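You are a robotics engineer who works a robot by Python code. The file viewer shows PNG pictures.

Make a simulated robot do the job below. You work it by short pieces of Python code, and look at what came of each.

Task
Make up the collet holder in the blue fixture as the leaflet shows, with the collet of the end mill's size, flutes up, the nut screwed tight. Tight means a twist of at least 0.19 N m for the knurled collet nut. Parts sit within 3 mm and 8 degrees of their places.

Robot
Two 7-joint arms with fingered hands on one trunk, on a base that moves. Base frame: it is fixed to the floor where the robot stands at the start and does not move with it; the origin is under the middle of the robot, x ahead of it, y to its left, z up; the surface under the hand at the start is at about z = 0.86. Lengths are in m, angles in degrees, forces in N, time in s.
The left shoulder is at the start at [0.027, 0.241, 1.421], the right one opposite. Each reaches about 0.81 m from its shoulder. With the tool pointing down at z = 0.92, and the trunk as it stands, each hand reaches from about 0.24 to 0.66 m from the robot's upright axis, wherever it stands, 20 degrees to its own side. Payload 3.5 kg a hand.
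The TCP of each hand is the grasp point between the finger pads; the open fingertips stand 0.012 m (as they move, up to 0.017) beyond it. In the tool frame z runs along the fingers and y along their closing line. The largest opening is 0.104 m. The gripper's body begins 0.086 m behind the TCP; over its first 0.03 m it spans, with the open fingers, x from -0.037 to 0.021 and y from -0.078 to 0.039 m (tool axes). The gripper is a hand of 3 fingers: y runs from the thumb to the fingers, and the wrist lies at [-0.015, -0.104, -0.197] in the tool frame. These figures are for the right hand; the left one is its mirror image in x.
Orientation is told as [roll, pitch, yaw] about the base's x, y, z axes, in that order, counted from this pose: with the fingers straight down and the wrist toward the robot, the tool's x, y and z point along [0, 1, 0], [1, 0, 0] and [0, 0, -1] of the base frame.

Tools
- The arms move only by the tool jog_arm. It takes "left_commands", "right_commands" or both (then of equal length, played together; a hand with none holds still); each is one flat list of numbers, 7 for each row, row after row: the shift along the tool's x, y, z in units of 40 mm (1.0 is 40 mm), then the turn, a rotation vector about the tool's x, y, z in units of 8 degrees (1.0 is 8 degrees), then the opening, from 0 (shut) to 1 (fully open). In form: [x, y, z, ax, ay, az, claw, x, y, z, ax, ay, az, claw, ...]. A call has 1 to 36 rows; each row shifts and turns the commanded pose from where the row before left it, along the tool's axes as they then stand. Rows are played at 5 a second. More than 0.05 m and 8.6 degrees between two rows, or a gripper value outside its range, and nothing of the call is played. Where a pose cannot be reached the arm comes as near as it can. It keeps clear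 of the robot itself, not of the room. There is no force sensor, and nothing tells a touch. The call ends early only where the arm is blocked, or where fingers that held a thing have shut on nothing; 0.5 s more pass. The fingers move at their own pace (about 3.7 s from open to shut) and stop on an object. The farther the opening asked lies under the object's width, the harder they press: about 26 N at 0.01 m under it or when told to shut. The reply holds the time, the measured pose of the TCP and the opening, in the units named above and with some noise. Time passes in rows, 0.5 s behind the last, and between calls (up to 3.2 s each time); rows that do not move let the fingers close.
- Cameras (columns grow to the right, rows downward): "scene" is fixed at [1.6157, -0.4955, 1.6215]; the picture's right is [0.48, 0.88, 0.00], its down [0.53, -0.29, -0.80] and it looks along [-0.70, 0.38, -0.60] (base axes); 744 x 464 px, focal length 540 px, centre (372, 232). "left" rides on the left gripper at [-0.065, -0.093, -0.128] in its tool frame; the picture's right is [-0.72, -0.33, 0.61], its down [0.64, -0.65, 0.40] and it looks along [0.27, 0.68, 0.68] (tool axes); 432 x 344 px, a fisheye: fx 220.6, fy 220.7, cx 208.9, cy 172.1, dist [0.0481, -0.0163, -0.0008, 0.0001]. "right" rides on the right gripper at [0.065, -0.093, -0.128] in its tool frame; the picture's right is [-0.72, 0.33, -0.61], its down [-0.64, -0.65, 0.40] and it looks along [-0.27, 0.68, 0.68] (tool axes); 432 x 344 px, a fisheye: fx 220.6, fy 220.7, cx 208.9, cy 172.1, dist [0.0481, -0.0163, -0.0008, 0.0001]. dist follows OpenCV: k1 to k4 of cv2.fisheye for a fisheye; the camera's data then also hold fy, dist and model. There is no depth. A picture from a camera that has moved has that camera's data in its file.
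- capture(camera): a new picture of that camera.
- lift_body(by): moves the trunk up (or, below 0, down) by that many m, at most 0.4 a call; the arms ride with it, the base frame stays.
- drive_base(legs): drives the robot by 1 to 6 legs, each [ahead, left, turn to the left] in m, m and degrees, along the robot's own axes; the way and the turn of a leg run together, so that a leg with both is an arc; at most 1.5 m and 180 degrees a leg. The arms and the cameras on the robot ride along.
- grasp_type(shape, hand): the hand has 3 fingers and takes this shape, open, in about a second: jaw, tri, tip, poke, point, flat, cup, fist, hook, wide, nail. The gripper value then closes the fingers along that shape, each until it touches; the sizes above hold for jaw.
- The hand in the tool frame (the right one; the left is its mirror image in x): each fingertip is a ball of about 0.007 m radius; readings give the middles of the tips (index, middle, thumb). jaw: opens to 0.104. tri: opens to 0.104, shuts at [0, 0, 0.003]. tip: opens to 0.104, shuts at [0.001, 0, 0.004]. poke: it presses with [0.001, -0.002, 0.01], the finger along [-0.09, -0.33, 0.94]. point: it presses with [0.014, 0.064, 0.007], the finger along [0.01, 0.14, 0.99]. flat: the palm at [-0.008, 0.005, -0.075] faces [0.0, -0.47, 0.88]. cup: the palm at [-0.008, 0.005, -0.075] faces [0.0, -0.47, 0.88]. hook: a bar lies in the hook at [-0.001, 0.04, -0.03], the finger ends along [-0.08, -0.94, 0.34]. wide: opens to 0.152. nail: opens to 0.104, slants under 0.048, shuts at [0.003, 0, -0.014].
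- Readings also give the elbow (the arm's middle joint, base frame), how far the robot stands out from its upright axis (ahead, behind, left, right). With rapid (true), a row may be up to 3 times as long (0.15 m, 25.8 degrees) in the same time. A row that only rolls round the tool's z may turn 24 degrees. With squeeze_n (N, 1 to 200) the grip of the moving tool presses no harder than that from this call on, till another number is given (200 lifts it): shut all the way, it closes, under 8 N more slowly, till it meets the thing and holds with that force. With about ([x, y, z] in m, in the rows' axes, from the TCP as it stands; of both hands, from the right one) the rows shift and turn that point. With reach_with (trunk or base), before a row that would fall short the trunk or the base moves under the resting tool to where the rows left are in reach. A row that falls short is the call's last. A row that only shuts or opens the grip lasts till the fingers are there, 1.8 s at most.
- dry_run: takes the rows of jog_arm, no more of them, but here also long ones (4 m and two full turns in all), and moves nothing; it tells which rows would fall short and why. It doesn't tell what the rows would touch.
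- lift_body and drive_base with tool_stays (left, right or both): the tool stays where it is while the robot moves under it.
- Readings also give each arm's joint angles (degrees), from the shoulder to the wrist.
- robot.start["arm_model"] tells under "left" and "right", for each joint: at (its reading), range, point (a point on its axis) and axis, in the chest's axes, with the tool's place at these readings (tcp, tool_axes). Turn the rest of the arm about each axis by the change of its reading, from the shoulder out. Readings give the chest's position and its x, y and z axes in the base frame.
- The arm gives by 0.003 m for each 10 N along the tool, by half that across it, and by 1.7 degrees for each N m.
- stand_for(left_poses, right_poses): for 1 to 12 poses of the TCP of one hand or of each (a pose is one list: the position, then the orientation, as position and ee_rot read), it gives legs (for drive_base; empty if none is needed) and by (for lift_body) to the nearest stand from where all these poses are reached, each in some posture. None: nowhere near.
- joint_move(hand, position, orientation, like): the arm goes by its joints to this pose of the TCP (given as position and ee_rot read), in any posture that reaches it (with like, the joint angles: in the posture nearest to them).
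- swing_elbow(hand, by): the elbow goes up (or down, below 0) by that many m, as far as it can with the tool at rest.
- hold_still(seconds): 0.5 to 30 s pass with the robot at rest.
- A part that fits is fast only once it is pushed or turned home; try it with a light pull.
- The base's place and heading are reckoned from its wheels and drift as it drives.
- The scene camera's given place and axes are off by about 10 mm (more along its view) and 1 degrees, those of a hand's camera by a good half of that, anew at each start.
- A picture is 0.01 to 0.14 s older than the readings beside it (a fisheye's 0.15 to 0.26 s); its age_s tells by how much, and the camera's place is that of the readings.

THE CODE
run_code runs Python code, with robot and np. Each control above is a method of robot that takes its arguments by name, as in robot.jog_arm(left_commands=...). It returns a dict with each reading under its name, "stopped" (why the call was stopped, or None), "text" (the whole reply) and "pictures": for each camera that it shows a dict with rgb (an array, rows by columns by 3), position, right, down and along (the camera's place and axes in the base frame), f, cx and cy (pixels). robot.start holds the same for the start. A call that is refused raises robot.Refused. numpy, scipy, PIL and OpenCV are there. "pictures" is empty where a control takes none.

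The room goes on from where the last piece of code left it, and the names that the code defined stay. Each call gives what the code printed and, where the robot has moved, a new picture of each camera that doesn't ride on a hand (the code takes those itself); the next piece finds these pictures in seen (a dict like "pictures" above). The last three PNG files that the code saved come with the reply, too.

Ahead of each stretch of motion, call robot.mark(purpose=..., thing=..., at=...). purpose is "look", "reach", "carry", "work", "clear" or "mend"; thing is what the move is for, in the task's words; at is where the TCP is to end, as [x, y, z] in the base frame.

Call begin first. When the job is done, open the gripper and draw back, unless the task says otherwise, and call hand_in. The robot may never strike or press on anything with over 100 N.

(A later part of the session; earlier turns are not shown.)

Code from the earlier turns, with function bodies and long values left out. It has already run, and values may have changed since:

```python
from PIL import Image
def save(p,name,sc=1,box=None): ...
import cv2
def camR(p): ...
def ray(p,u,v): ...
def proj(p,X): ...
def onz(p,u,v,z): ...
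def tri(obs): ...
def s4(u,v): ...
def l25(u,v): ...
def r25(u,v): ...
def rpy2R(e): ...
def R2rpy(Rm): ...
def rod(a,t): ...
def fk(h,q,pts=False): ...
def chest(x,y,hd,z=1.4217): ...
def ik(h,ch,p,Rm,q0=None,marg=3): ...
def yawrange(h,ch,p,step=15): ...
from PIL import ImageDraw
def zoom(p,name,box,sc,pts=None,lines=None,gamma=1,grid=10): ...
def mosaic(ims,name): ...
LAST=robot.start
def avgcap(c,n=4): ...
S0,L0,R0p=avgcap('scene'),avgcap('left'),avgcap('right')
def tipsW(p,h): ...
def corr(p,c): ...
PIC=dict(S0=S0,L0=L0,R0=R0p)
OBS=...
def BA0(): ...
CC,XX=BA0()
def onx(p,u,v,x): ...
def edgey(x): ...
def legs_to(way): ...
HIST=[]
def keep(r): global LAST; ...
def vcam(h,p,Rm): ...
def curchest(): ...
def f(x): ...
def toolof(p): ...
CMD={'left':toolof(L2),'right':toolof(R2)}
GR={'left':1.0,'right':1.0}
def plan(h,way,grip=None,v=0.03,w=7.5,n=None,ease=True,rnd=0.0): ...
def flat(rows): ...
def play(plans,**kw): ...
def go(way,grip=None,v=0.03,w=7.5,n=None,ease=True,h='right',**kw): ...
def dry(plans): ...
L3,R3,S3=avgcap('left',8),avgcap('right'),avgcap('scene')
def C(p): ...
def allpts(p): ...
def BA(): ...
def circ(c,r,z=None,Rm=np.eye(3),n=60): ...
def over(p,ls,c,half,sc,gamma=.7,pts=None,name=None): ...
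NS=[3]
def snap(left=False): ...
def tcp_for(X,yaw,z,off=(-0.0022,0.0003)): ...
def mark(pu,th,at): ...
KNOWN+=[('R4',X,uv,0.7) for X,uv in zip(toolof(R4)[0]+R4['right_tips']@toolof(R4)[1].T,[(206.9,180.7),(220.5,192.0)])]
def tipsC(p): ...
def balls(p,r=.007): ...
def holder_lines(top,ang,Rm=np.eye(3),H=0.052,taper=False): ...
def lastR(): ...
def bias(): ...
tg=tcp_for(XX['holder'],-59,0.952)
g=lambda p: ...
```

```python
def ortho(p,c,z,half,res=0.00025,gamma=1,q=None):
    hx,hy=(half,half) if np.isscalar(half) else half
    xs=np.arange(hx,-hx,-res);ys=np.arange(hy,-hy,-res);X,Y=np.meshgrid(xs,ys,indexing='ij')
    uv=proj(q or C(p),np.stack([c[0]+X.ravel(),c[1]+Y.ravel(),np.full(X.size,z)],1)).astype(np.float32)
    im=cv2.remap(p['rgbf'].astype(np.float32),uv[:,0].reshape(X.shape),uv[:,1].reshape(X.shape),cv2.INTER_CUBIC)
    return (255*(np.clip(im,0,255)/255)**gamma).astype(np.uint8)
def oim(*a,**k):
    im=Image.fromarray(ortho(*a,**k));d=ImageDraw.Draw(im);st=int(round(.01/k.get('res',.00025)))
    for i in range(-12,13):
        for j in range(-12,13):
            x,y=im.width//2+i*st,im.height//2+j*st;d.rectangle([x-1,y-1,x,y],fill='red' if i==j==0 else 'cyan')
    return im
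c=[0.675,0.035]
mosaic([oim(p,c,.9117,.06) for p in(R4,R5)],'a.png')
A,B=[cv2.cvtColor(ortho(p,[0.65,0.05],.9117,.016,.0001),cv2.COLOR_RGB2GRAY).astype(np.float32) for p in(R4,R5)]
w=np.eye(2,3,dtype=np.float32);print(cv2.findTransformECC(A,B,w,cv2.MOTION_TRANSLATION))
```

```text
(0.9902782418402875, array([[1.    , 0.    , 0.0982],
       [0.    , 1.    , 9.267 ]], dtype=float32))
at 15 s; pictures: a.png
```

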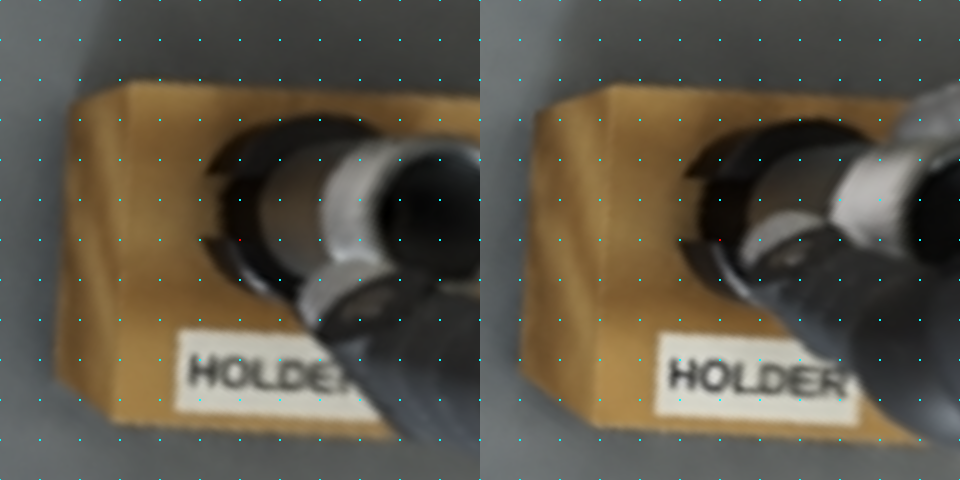

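```python
p0=CMD['right'][0];t=toolof(R5);offH=t[1].T@(XX['holder']+[-.0009,0,0]-t[0]);print(offH)
tg=tcp_for(XX['fix'],31,1.045,offH)
a=plan('right',[(p0+[0,0,.064],[0,0,-59])],v=.016)
sv=CMD['right'];CMD['right']=a[1]
b=plan('right',[(p0+[.012,.01,.085],[0,0,-55]),(tg,[0,0,31])],v=.028,w=7.5);CMD['right']=sv
pl=dict(right=(np.r_[a[0],b[0]],b[1]));print(len(pl['right'][0]))
d=robot.dry_run(right_commands=flat(pl['right'][0]))['text'];print(d)
if 'every row' in d:
    mark('carry','collet holder',tcp_for(XX['fix'],31,0.975,offH))
    play(pl);snap(True)
    t=toolof(R7);top=t[0]+t[1]@offH
    def fixlines(): 
        F=XX['fix'];ls=[circ(F,.0155),circ(F,.033)]
        for k in('k1','k2'): ls.append(XX[k]+np.array([[1,1,0],[1,-1,0],[-1,-1,0],[-1,1,0],[1,1,0]])*[.0075,.007,0]@rod([0,0,1],np.radians(-4.6)).T)
        for k in('b1','b2','b3','b4'): ls.append(circ(XX[k],.007))
        return ls
    ls=holder_lines(top,-4.6,taper=True)+fixlines()
    over(R7,ls,XX['fix']+[0,0,.03],75,7,.7,name='b.png')
    mosaic([over(S7,ls,XX['fix']+[0,0,.04],45,9,.8),over(L7,ls,XX['fix']+[0,0,.04],58,7,.8)],'a.png')
```

```text
[-0.0027  0.0025 -0.0149]
19
every row is in reach
right fingertips at the last pose, as now bent (base frame): [[0.899, 0.218, 1.043], [0.91, 0.205, 1.042], [0.869, 0.195, 1.044]]
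right t 19.8 stop None cmd [0.8866 0.2023 1.045 ] [ 0.  0. 31.] read [0.8854, 0.2013, 1.0446] [0.0, 0.4, 31.0] gap 0.0243 q [-16.2, 62.4, -0.8, 117.1, 72.3, -51.7, -25.2]
snap 7 tool [0.8857 0.2014 1.044 ] [ 0.04  0.51 30.9 ] -cmd mm [-0.8 -1.  -1. ] tips [[0.0062, 0.0186, 0.0034], [-0.0111, 0.0217, 0.0046], [0.0005, -0.0173, 0.0021]]
at 20 s; pictures: scene, b.png, a.png
```

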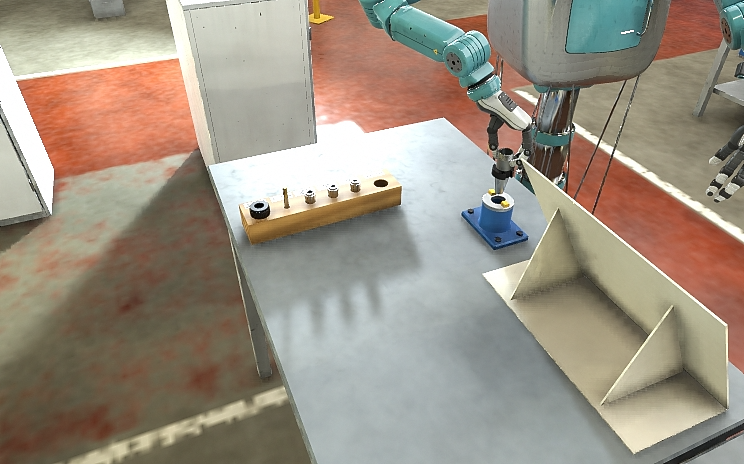

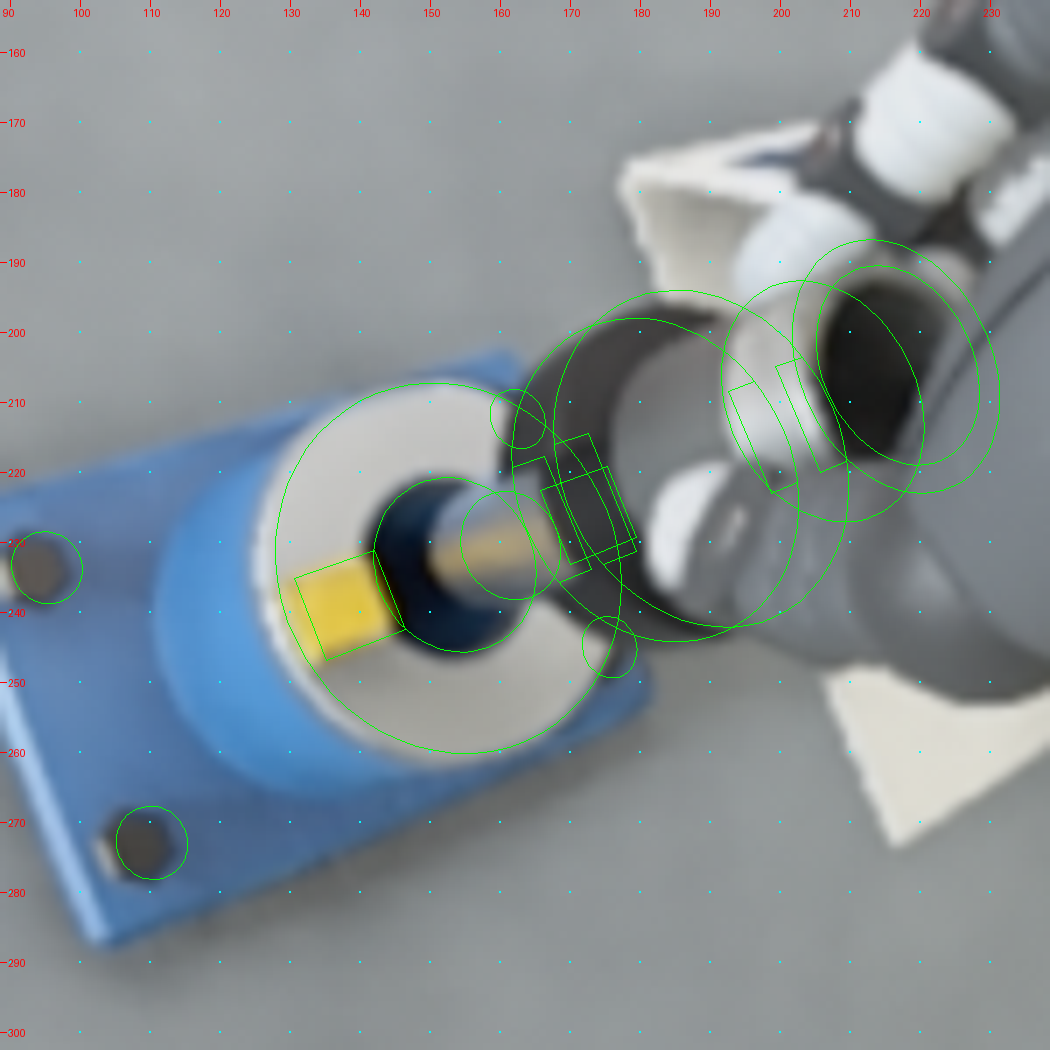

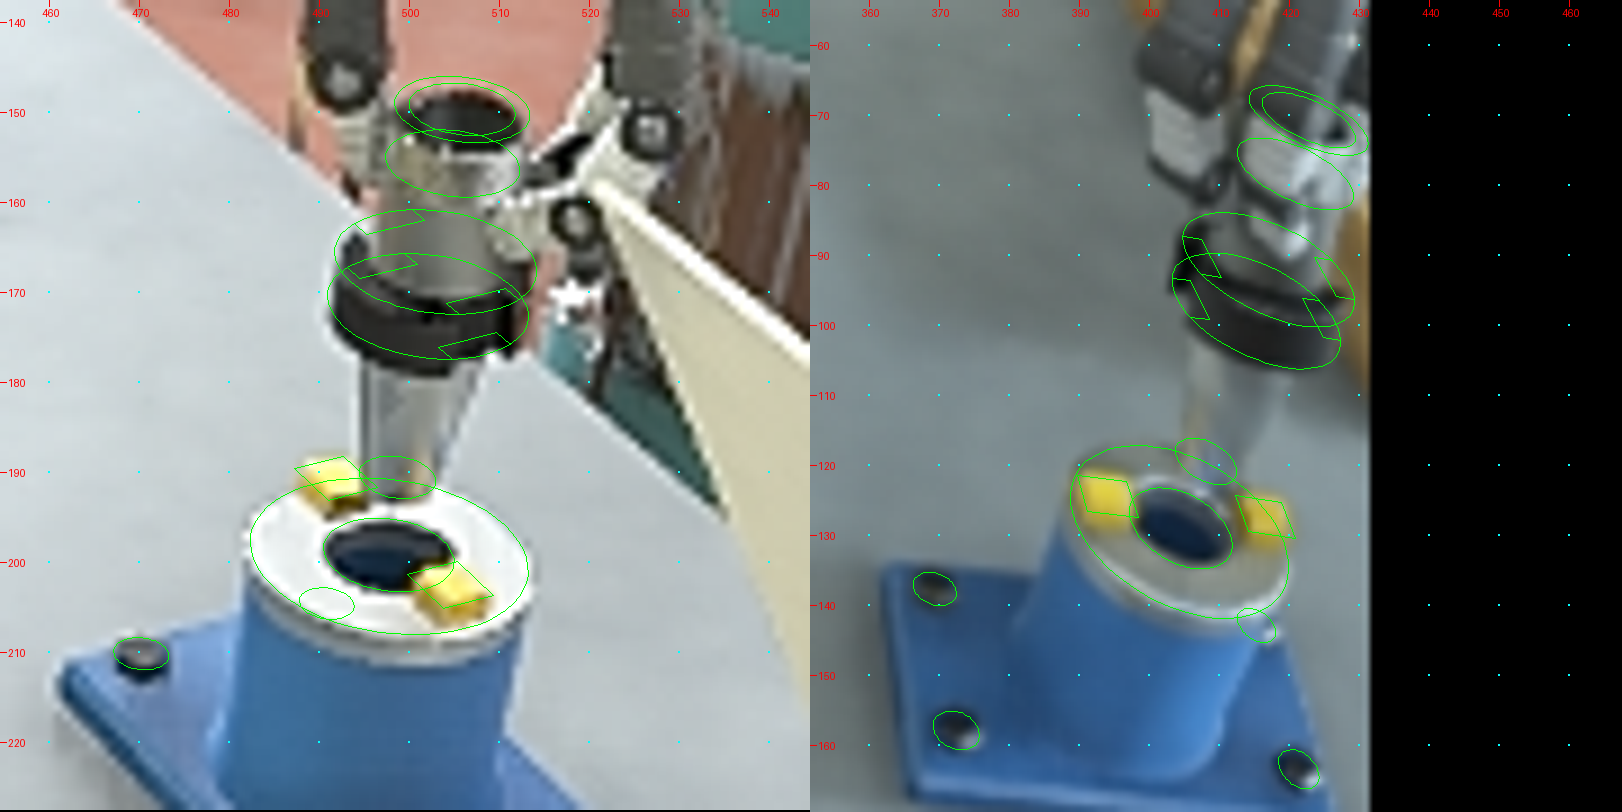

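```python
go([(CMD['right'][0]+[.0008,.001,-.056],[0,0,31])],v=.014)
snap(True)
t=toolof(R8);top=t[0]+t[1]@offH-[0,0,.0025];print(top)
ls=holder_lines(top,-4.6)+fixlines()
mosaic([over(R8,ls,XX['fix']+[0,0,.01],45,8,.7),over(R8,[],XX['fix']+[0,0,.01],45,8,.7)],'b.png')
mosaic([over(S8,ls,XX['fix']+[0,0,.02],30,13,.8),over(L8,ls,XX['fix']+[0,0,.02],35,11,.8)],'a.png')
```

```text
right t 21.4 stop None cmd [0.8874 0.2033 0.989 ] [ 0.  0. 31.] read [0.8869, 0.2032, 0.9906] [-0.4, 0.1, 30.9] gap 0.0243 q [-13.6, 56.6, -7.6, 109.7, 69.2, -47.7, -31.4]
snap 8 tool [0.8878 0.2036 0.9895] [-0.08  0.12 30.86] -cmd mm [0.5 0.3 0.5] tips [[0.0062, 0.0186, 0.0034], [-0.0111, 0.0217, 0.0046], [0.0005, -0.0173, 0.0021]]
[0.8914 0.2026 1.0019]
at 21 s; pictures: scene, b.png, a.png
```

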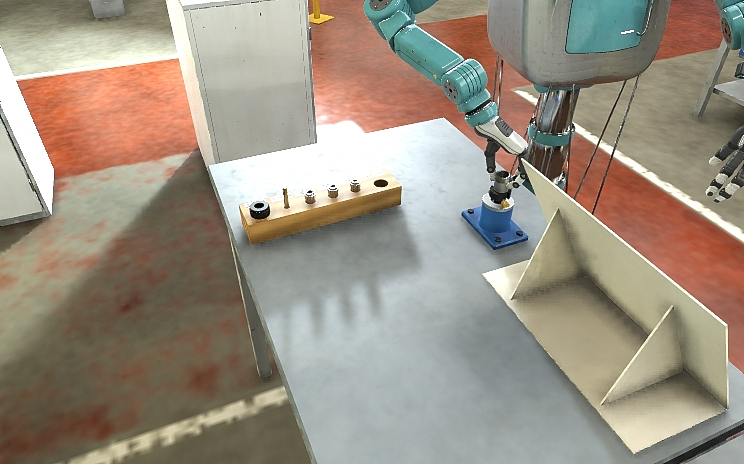

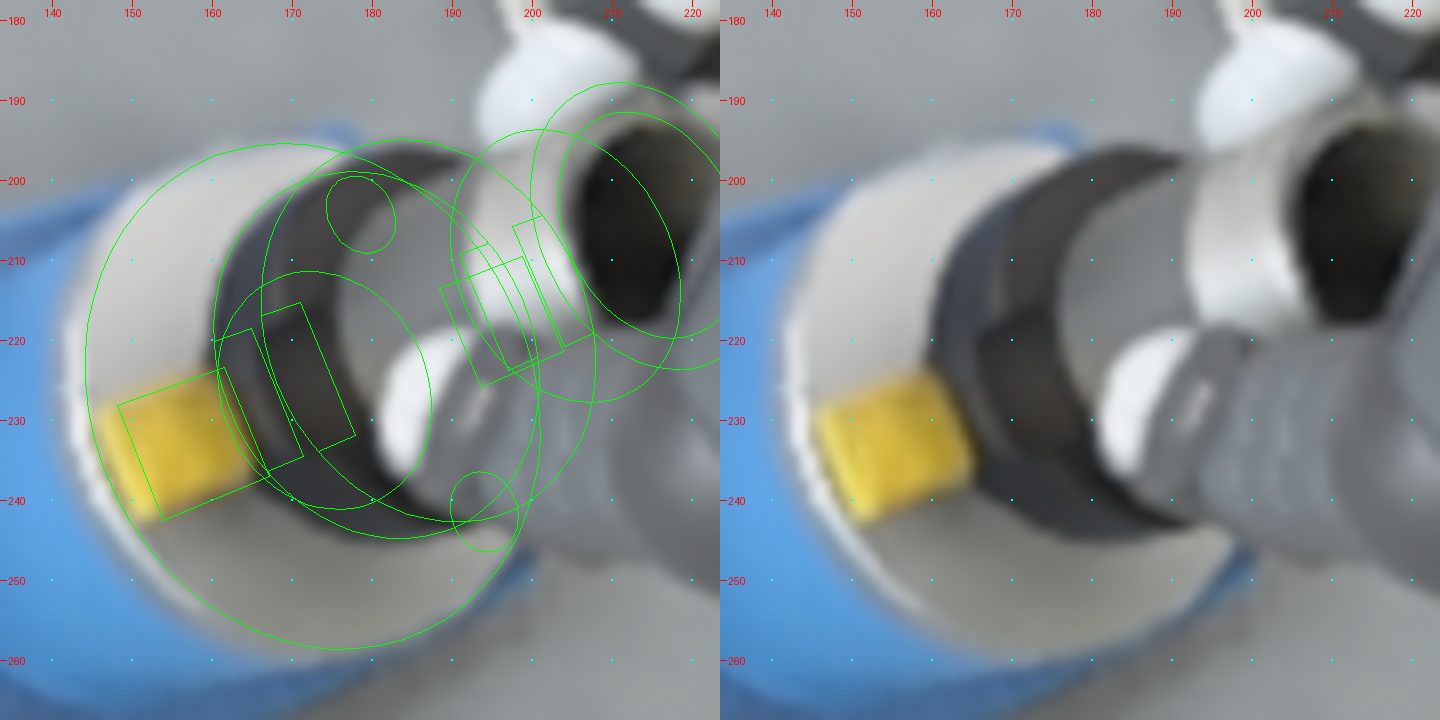

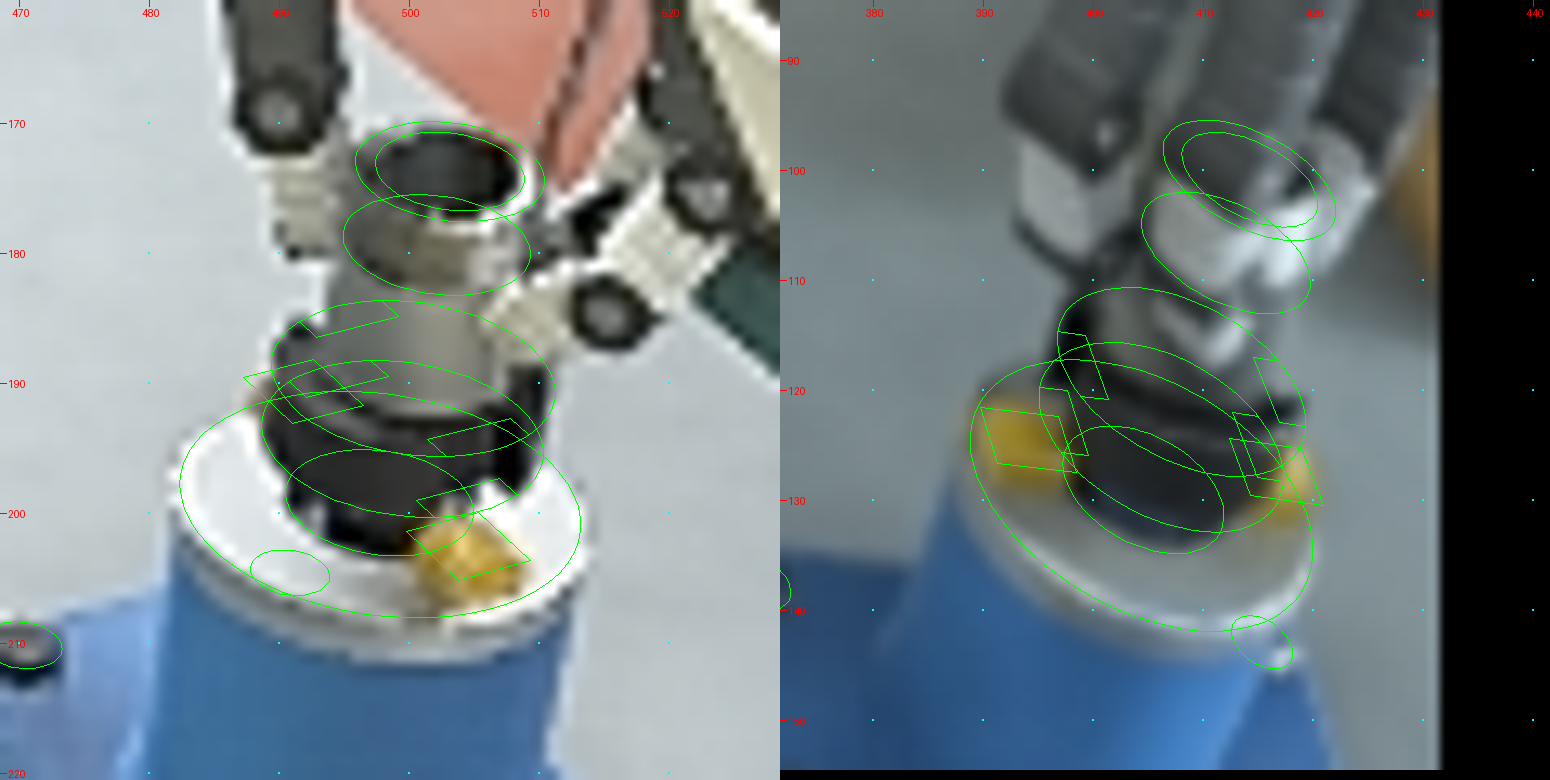

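```python
go([(CMD['right'][0]+[-.0003,-.0005,-.0145],[0,0,31])],v=.005)
snap(True)
t=toolof(R9);print(t[0]+t[1]@offH)
top=XX['fix']+[0,0,.0535]
ls=holder_lines(top,-4.6,H=.0535)+fixlines()[:2]
mosaic([over(R9,ls,XX['fix']+[0,0,.01],45,8,.7),over(R9,[],XX['fix']+[0,0,.01],45,8,.7)],'b.png')
mosaic([over(S9,ls,XX['fix']+[0,0,.02],30,13,.8),over(L9,ls,XX['fix']+[0,0,.02],35,11,.8)],'a.png')
```

```text
right t 22.5 stop None cmd [0.8871 0.2028 0.9745] [ 0.  0. 31.] read [0.8851, 0.2035, 0.9775] [-0.4, 0.0, 30.9] gap 0.0244 q [-12.8, 55.3, -9.1, 107.5, 69.1, -46.8, -33.3]
snap 9 tool [0.8873 0.2028 0.9772] [-0.23  0.08 30.84] -cmd mm [ 0.2 -0.   2.7] tips [[0.0062, 0.0186, 0.0034], [-0.0111, 0.0217, 0.0046], [0.0005, -0.0173, 0.0021]]
[0.8908 0.2019 0.9922]
at 23 s; pictures: scene, b.png, a.png
```

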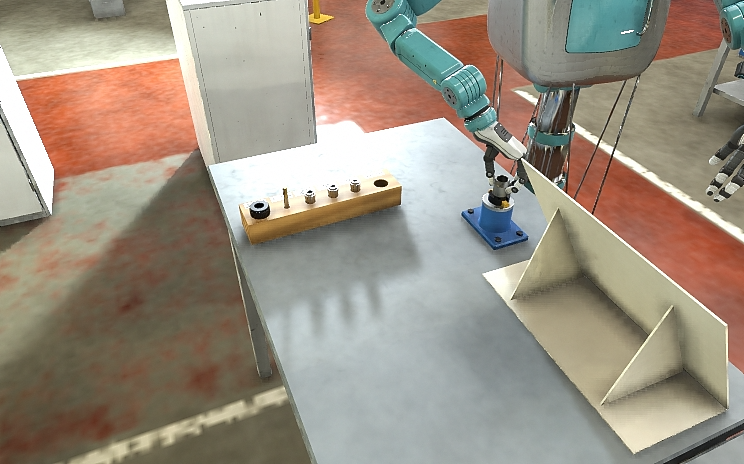

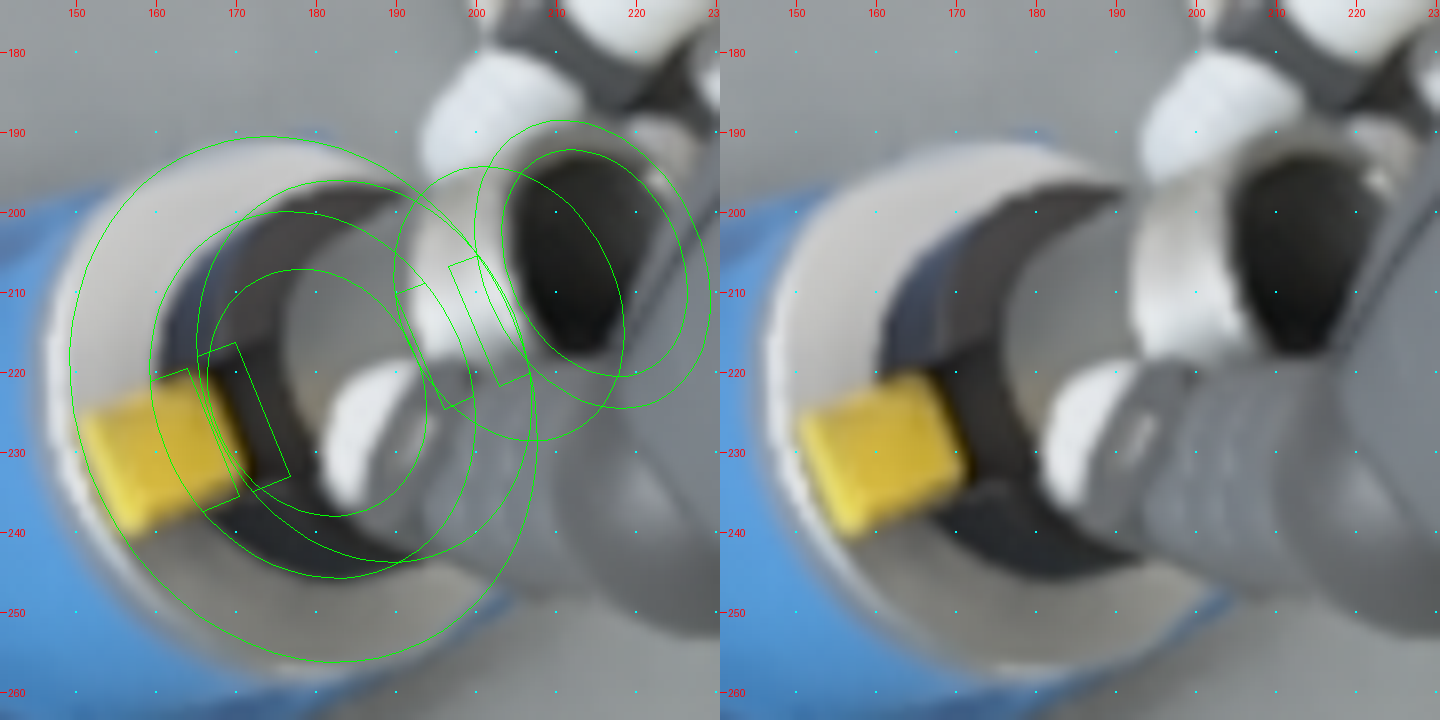

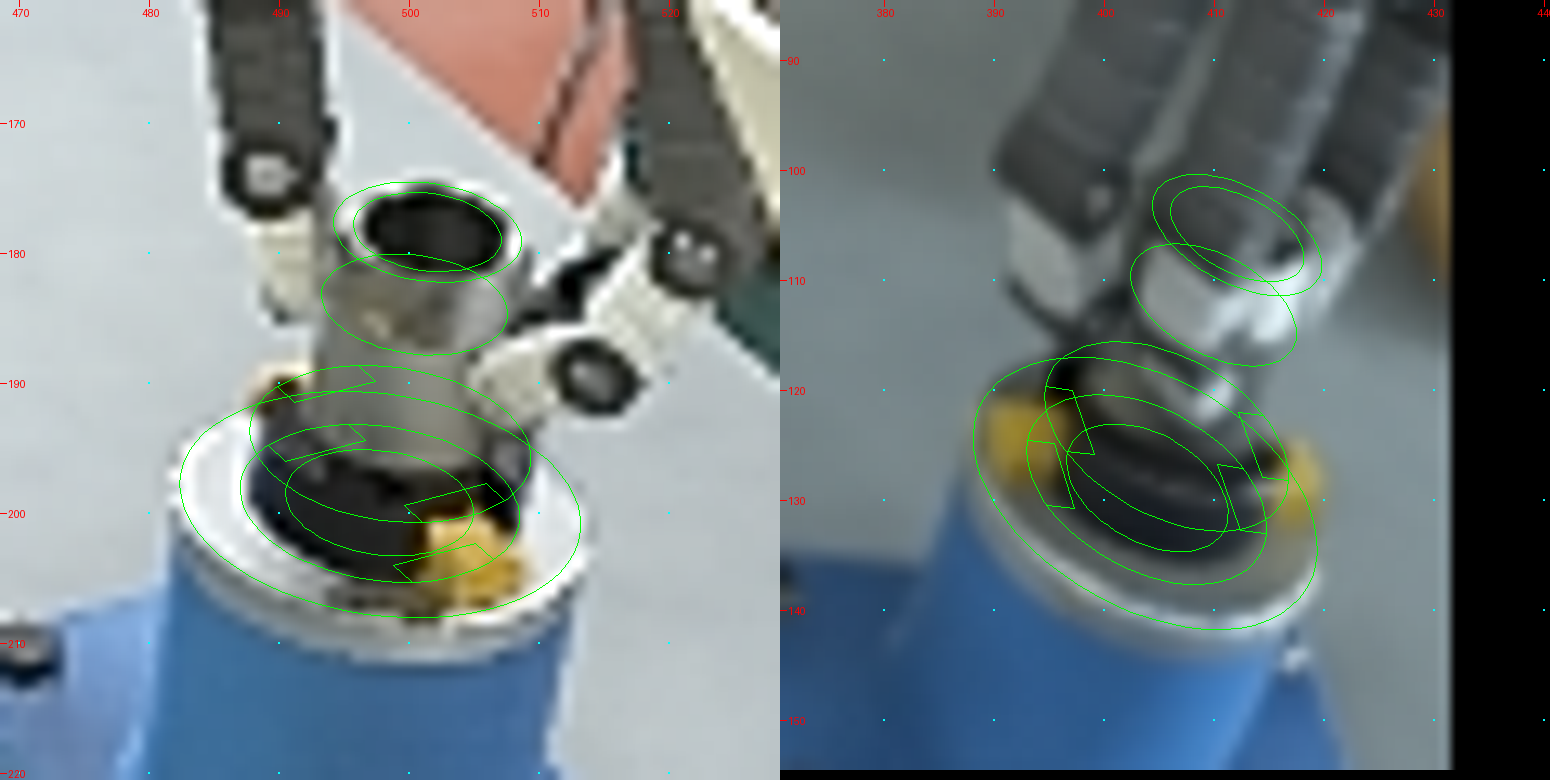

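```python
mark('work','collet holder',CMD['right'][0]+[0,0,-.004])
go([(CMD['right'][0]+[0,0,-.004],[0,0,31])],v=.003,ease=False)
snap(True)
def shift(p,q,box):
    A,B=[cv2.cvtColor(x['rgbf'].astype(np.float32),cv2.COLOR_RGB2GRAY) for x in(p,q)]
    w=np.array([[1,0,box[0]],[0,1,box[1]]],np.float32)
    cc,w=cv2.findTransformECC(A[box[1]:box[3],box[0]:box[2]].copy(),B,w,cv2.MOTION_TRANSLATION,(3,100,1e-5),None,1)
    return round(cc,3),w[:,2]-box[:2]
print(shift(S9,S10,(495,173,509,183)),shift(S8,S9,(495,168,511,186)) if 0 else '')
mosaic([over(R10,[],XX['fix']+[0,0,.01],45,8,.7),over(S10,[],XX['fix']+[0,0,.02],30,12,.8)],'b.png')
```

```text
right t 23.2 stop None cmd [0.8871 0.2028 0.9705] [ 0.  0. 31.] read [0.8873, 0.2038, 0.9769] [-0.5, -0.1, 30.9] gap 0.025 q [-12.9, 55.1, -9.2, 107.3, 68.9, -46.4, -33.5]
snap 10 tool [0.8866 0.2033 0.9764] [-0.27 -0.06 30.83] -cmd mm [-0.5  0.5  5.9] tips [[0.0062, 0.0186, 0.0034], [-0.0113, 0.0199, 0.0043], [0.0001, -0.0187, 0.0019]]
(0.938, array([-0.2726, -0.3349]))
at 23 s; pictures: scene, b.png
```

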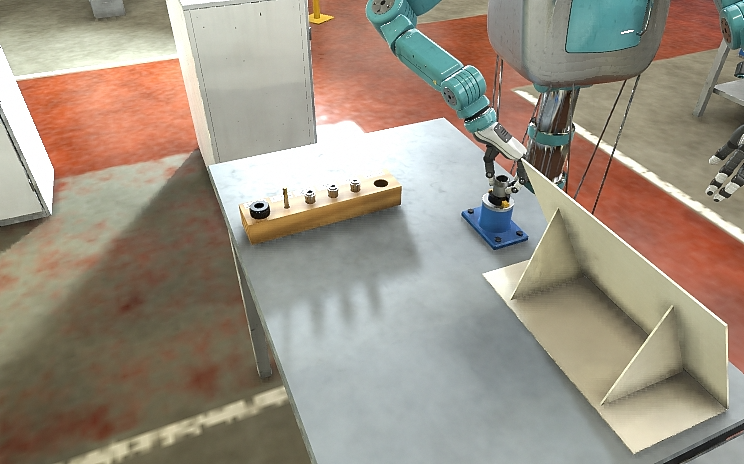

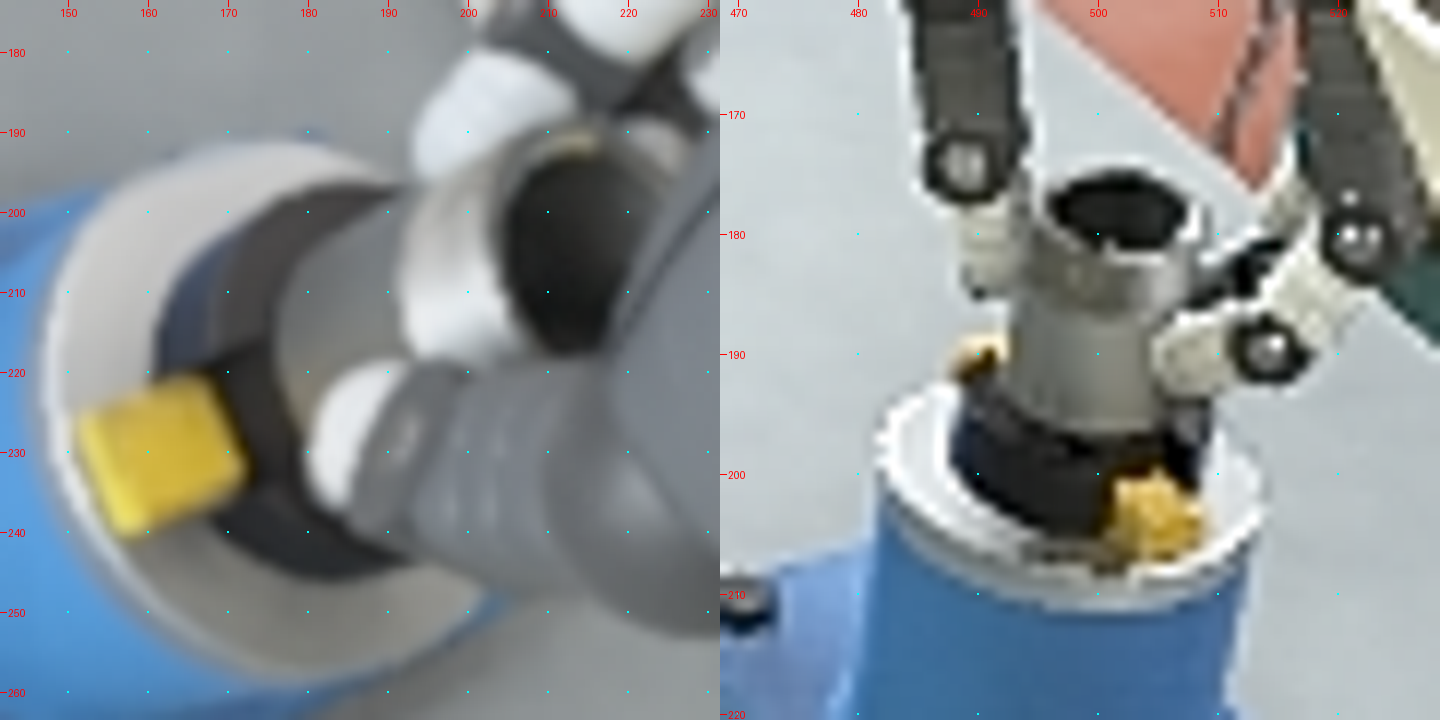

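```python
lab=np.array([0.631,-0.202,.9117])
for p,y in [([0.676,-0.095,0.97],0),([0.676,-0.095,0.97],15),([0.676,-0.095,0.97],25),([0.69,-0.08,1.0],15),([0.72,-0.04,1.0],15),([0.75,0.0,1.01],20)]:
    c=corr(vcam('right',np.array(p),rpy2R([0,0,y])),CC['right']);print(p,y,proj(c,[lab+[0,.022,0],lab-[0,.022,0],XX['c10'],XX['mill'],XX['nut']]).round().tolist(),ik('right',curchest(),p,rpy2R([0,0,y]),LAST['right_joint angles']))
mosaic([Image.fromarray(ortho(p,[0.635,-0.17],.9117,(.02,.07),.00025)) for p in(R0p,L0,R3)],'a.png')
```

```text
[0.676, -0.095, 0.97] 0 [[215.0, 302.0], [242.0, 316.0], [182.0, 220.0], [276.0, 276.0], [283.0, 300.0]] (array([-27.9326,  50.5695,  38.966 ,  56.3892,  97.3243, -62.728 , -79.3251]), np.float64(0.001541931627755787))
[0.676, -0.095, 0.97] 15 [[198.0, 315.0], [224.0, 337.0], [182.0, 220.0], [267.0, 299.0], [272.0, 331.0]] (array([-17.979 ,  55.9754,  30.837 ,  42.4273, 100.796 , -73.248 , -97.7382]), np.float64(0.002532370557573891))
[0.676, -0.095, 0.97] 25 [[184.0, 320.0], [208.0, 349.0], [182.0, 220.0], [258.0, 314.0], [260.0, 351.0]] (array([  -5.5773,   59.3904,   21.0153,   29.2445,  100.0943,  -80.6373, -111.0912]), np.float64(0.005363365589744855))
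[0.69, -0.08, 1.0] 15 [[184.0, 330.0], [209.0, 350.0], [168.0, 246.0], [247.0, 318.0], [254.0, 344.0]] (array([-27.1478,  53.8295,  39.192 ,  58.3347,  98.0512, -72.9934, -86.8014]), np.float64(0.0014695824227017261))
[0.72, -0.04, 1.0] 15 [[193.0, 368.0], [217.0, 383.0], [177.0, 295.0], [255.0, 359.0], [261.0, 376.0]] (array([-31.8845,  49.9391,  39.1756,  73.6288,  94.9274, -67.9101, -76.1311]), np.float64(0.0010812620699054841))
[0.75, 0.0, 1.01] 20 [[184.0, 405.0], [206.0, 418.0], [172.0, 343.0], [245.0, 402.0], [249.0, 413.0]] (array([-33.422 ,  49.5094,  36.9187,  84.2368,  92.9086, -66.8295, -70.3992]), np.float64(0.0009173495807652288))
at 23 s; pictures: a.png
```

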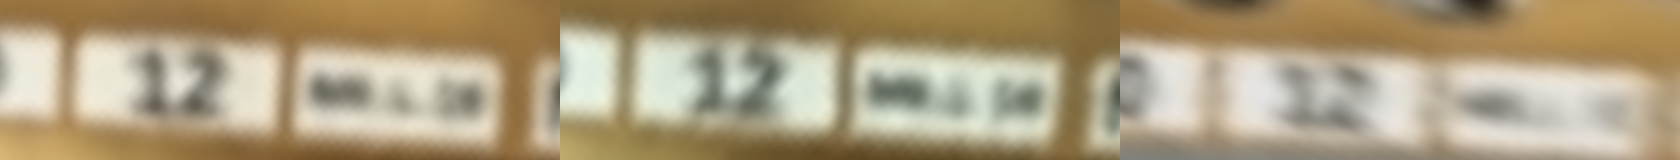

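```python
def chain(*specs,h='right'):
    sv,sg=CMD[h],GR[h];rows=[]
    for s in specs:
        a=plan(h,**s);rows.append(a[0]);CMD[h]=a[1];GR[h]=a[0][-1,6]
    end=CMD[h];CMD[h],GR[h]=sv,sg
    return {h:(np.concatenate(rows),end)}
def ok(pl):
    d=robot.dry_run(right_commands=flat(pl['right'][0]))['text'];g='every row' in d
    if not g: print(d)
    return g
p0=CMD['right'][0];tg=tcp_for(XX['c10'],-5,0.968)
mark('clear','collet holder',p0+[0,0,.05])
play(chain(dict(way=[(p0+[0,0,.006],[0,0,31])],grip=.42,n=2),dict(way=[(p0+[0,0,.008],[0,0,31])],n=3),dict(way=[(p0+[0,0,.05],[0,0,29])],v=.02)))
snap(True)
pl=chain(dict(way=[(tg+[.02,.028,.035],[0,0,-3]),(tg,[0,0,-5])],grip=.38,v=.04))
if ok(pl):
    mark('reach','collet 10',tg-[0,0,.035]);play(pl);snap()
    save(R12,'a.png',2.5)
    zoom(R12,'b.png',(140,170,310,344),6,allpts(R12))
mosaic([over(R11,fixlines(),XX['fix']+[0,0,.01],70,6,.7),over(S11,[],XX['fix']+[0,0,.02],30,12,.8)],'c.png')
```

```text
right t 25.3 stop None cmd [0.8871 0.2028 1.0205] [ 0.  0. 29.] read [0.886, 0.2035, 1.0218] [-0.2, 0.2, 29.1] gap 0.0438 q [-15.6, 59.9, -3.8, 115.0, 68.6, -49.4, -24.6]
snap 11 tool [0.8867 0.2029 1.0213] [-0.13  0.29 29.14] -cmd mm [-0.3  0.1  0.8] tips [[0.0065, 0.0284, 0.0045], [-0.0109, 0.0293, 0.004], [-0.0003, -0.03, 0.0028]]
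right t 27.9 stop None cmd [ 0.676  -0.0926  0.968 ] [ 0.  0. -5.] read [0.6736, -0.0907, 0.9667] [0.1, -0.4, -4.9] gap 0.039 q [-35.3, 51.3, 36.8, 61.4, 103.5, -54.5, -74.1]
snap 12 tool [ 0.6754 -0.0913  0.9683] [ 0.26 -0.37 -4.95] -cmd mm [-0.5  1.3  0.3] tips [[0.0066, 0.0262, 0.004], [-0.0115, 0.0272, 0.004], [-0.0001, -0.0277, 0.0037]]
at 28 s; pictures: scene, a.png, b.png, c.png
```

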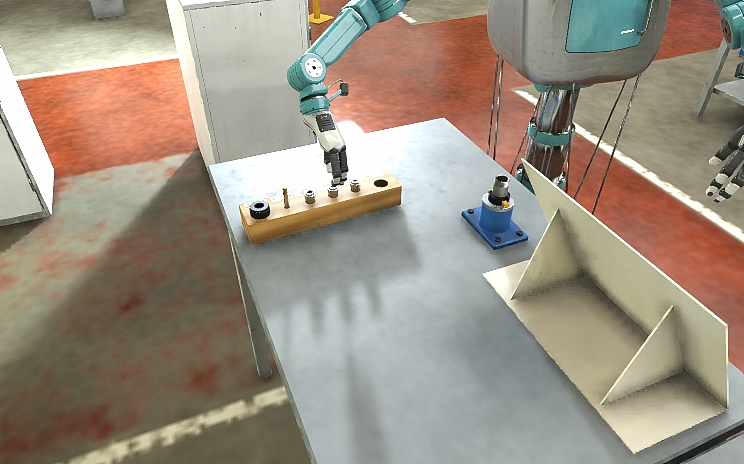

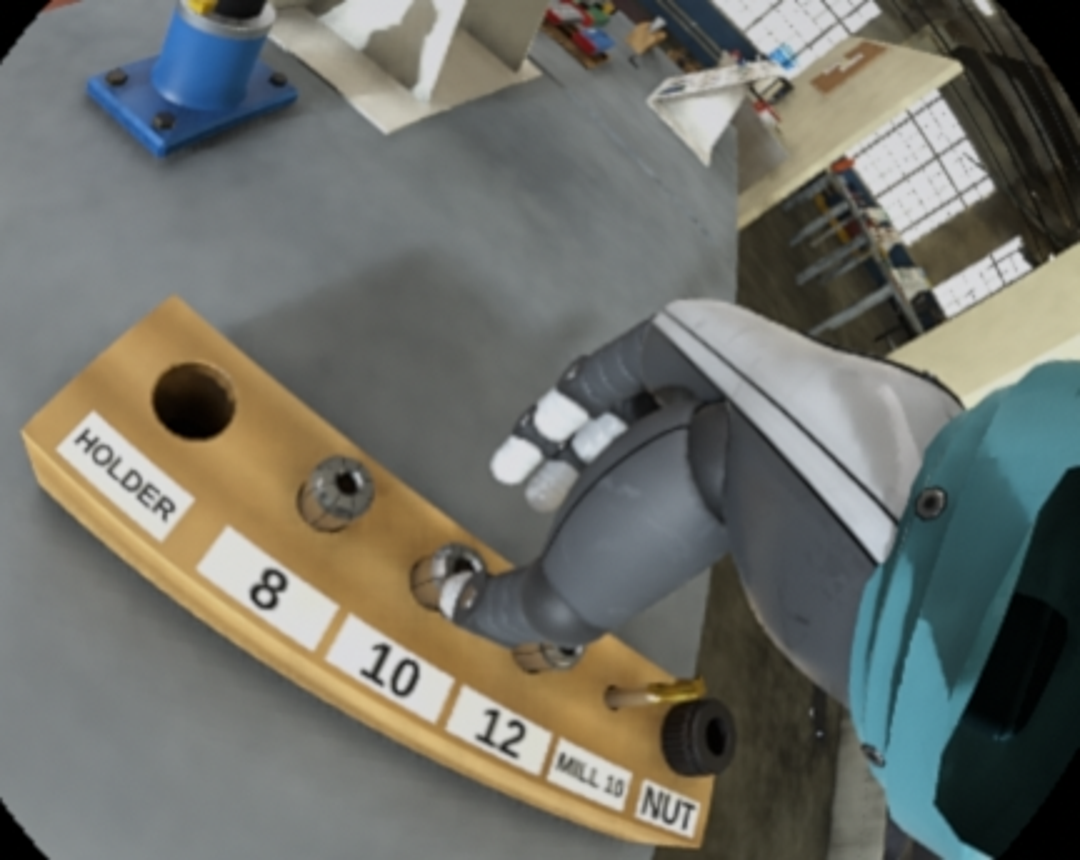

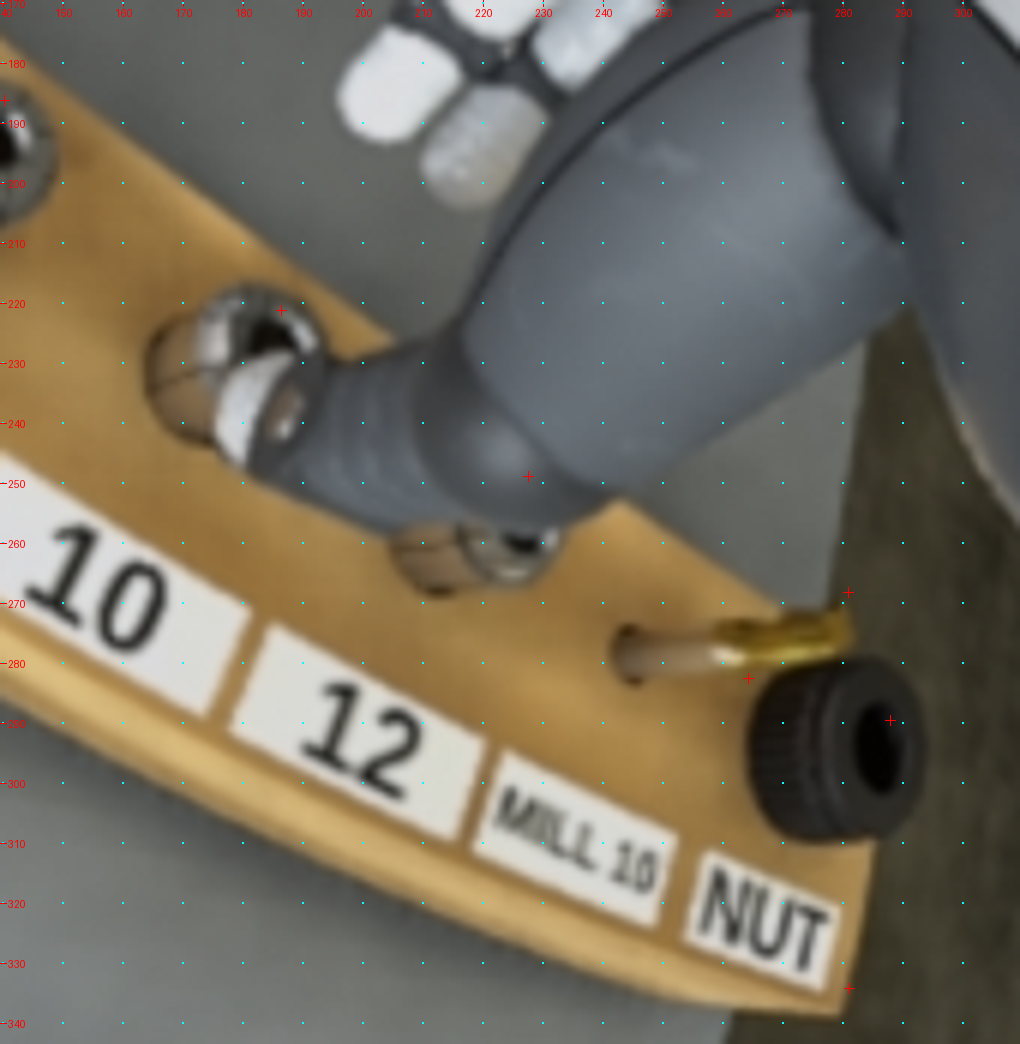

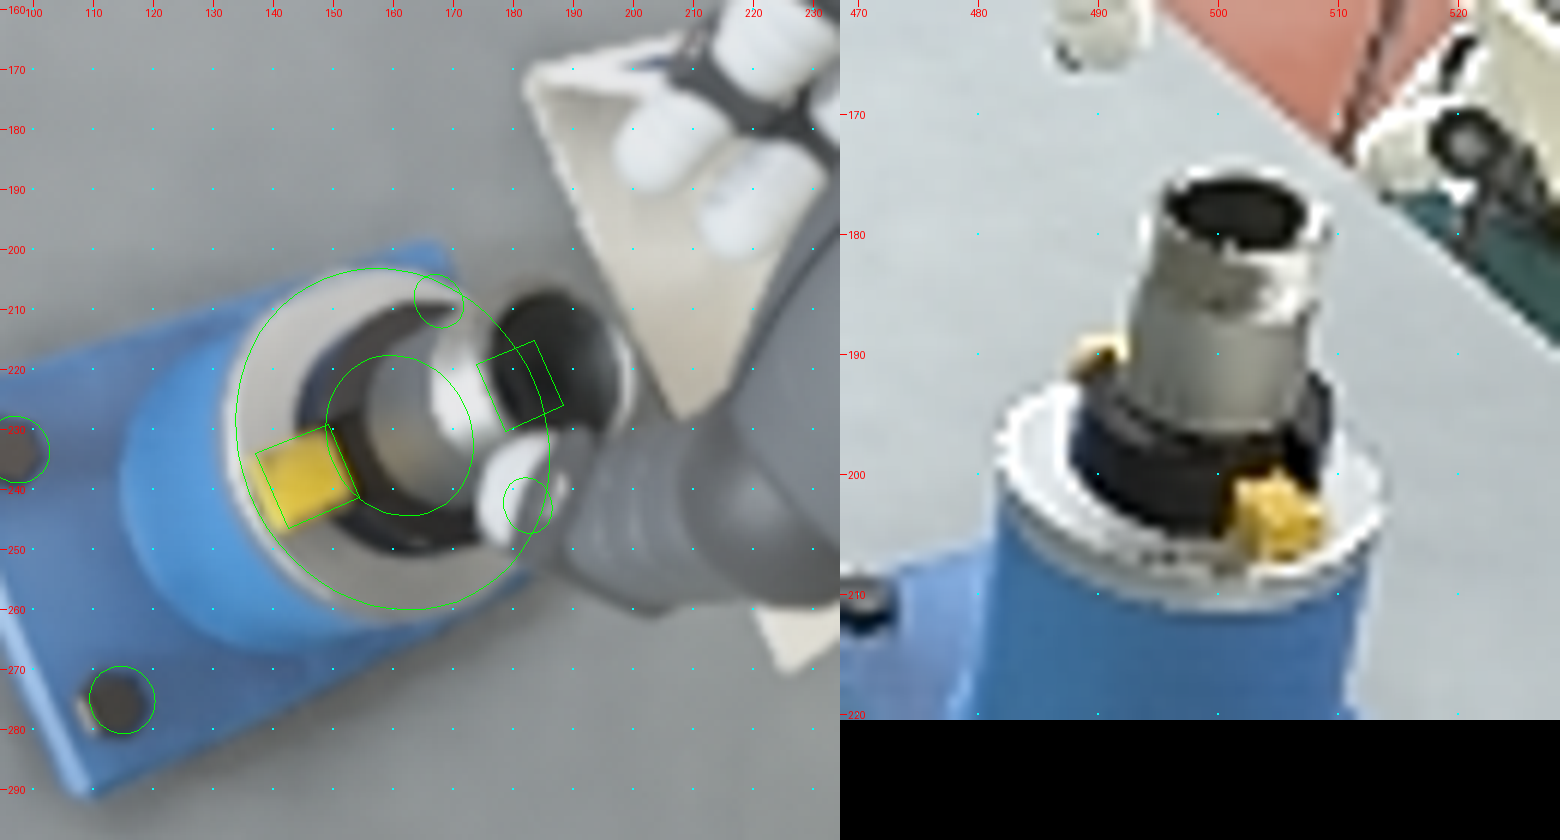

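```python
mosaic([over(S12,balls(S12),toolof(R12)[0]+[0,0,.005],26,12),over(S11,balls(S11),toolof(R11)[0]+[0,0,.0],32,11)],'a.png')
zoom(R12,'b.png',(0,0,170,260),5,allpts(R12))
zoom(R11,'c.png',(80,160,240,300),8)
```

```text
at 28 s; pictures: a.png, b.png, c.png
```

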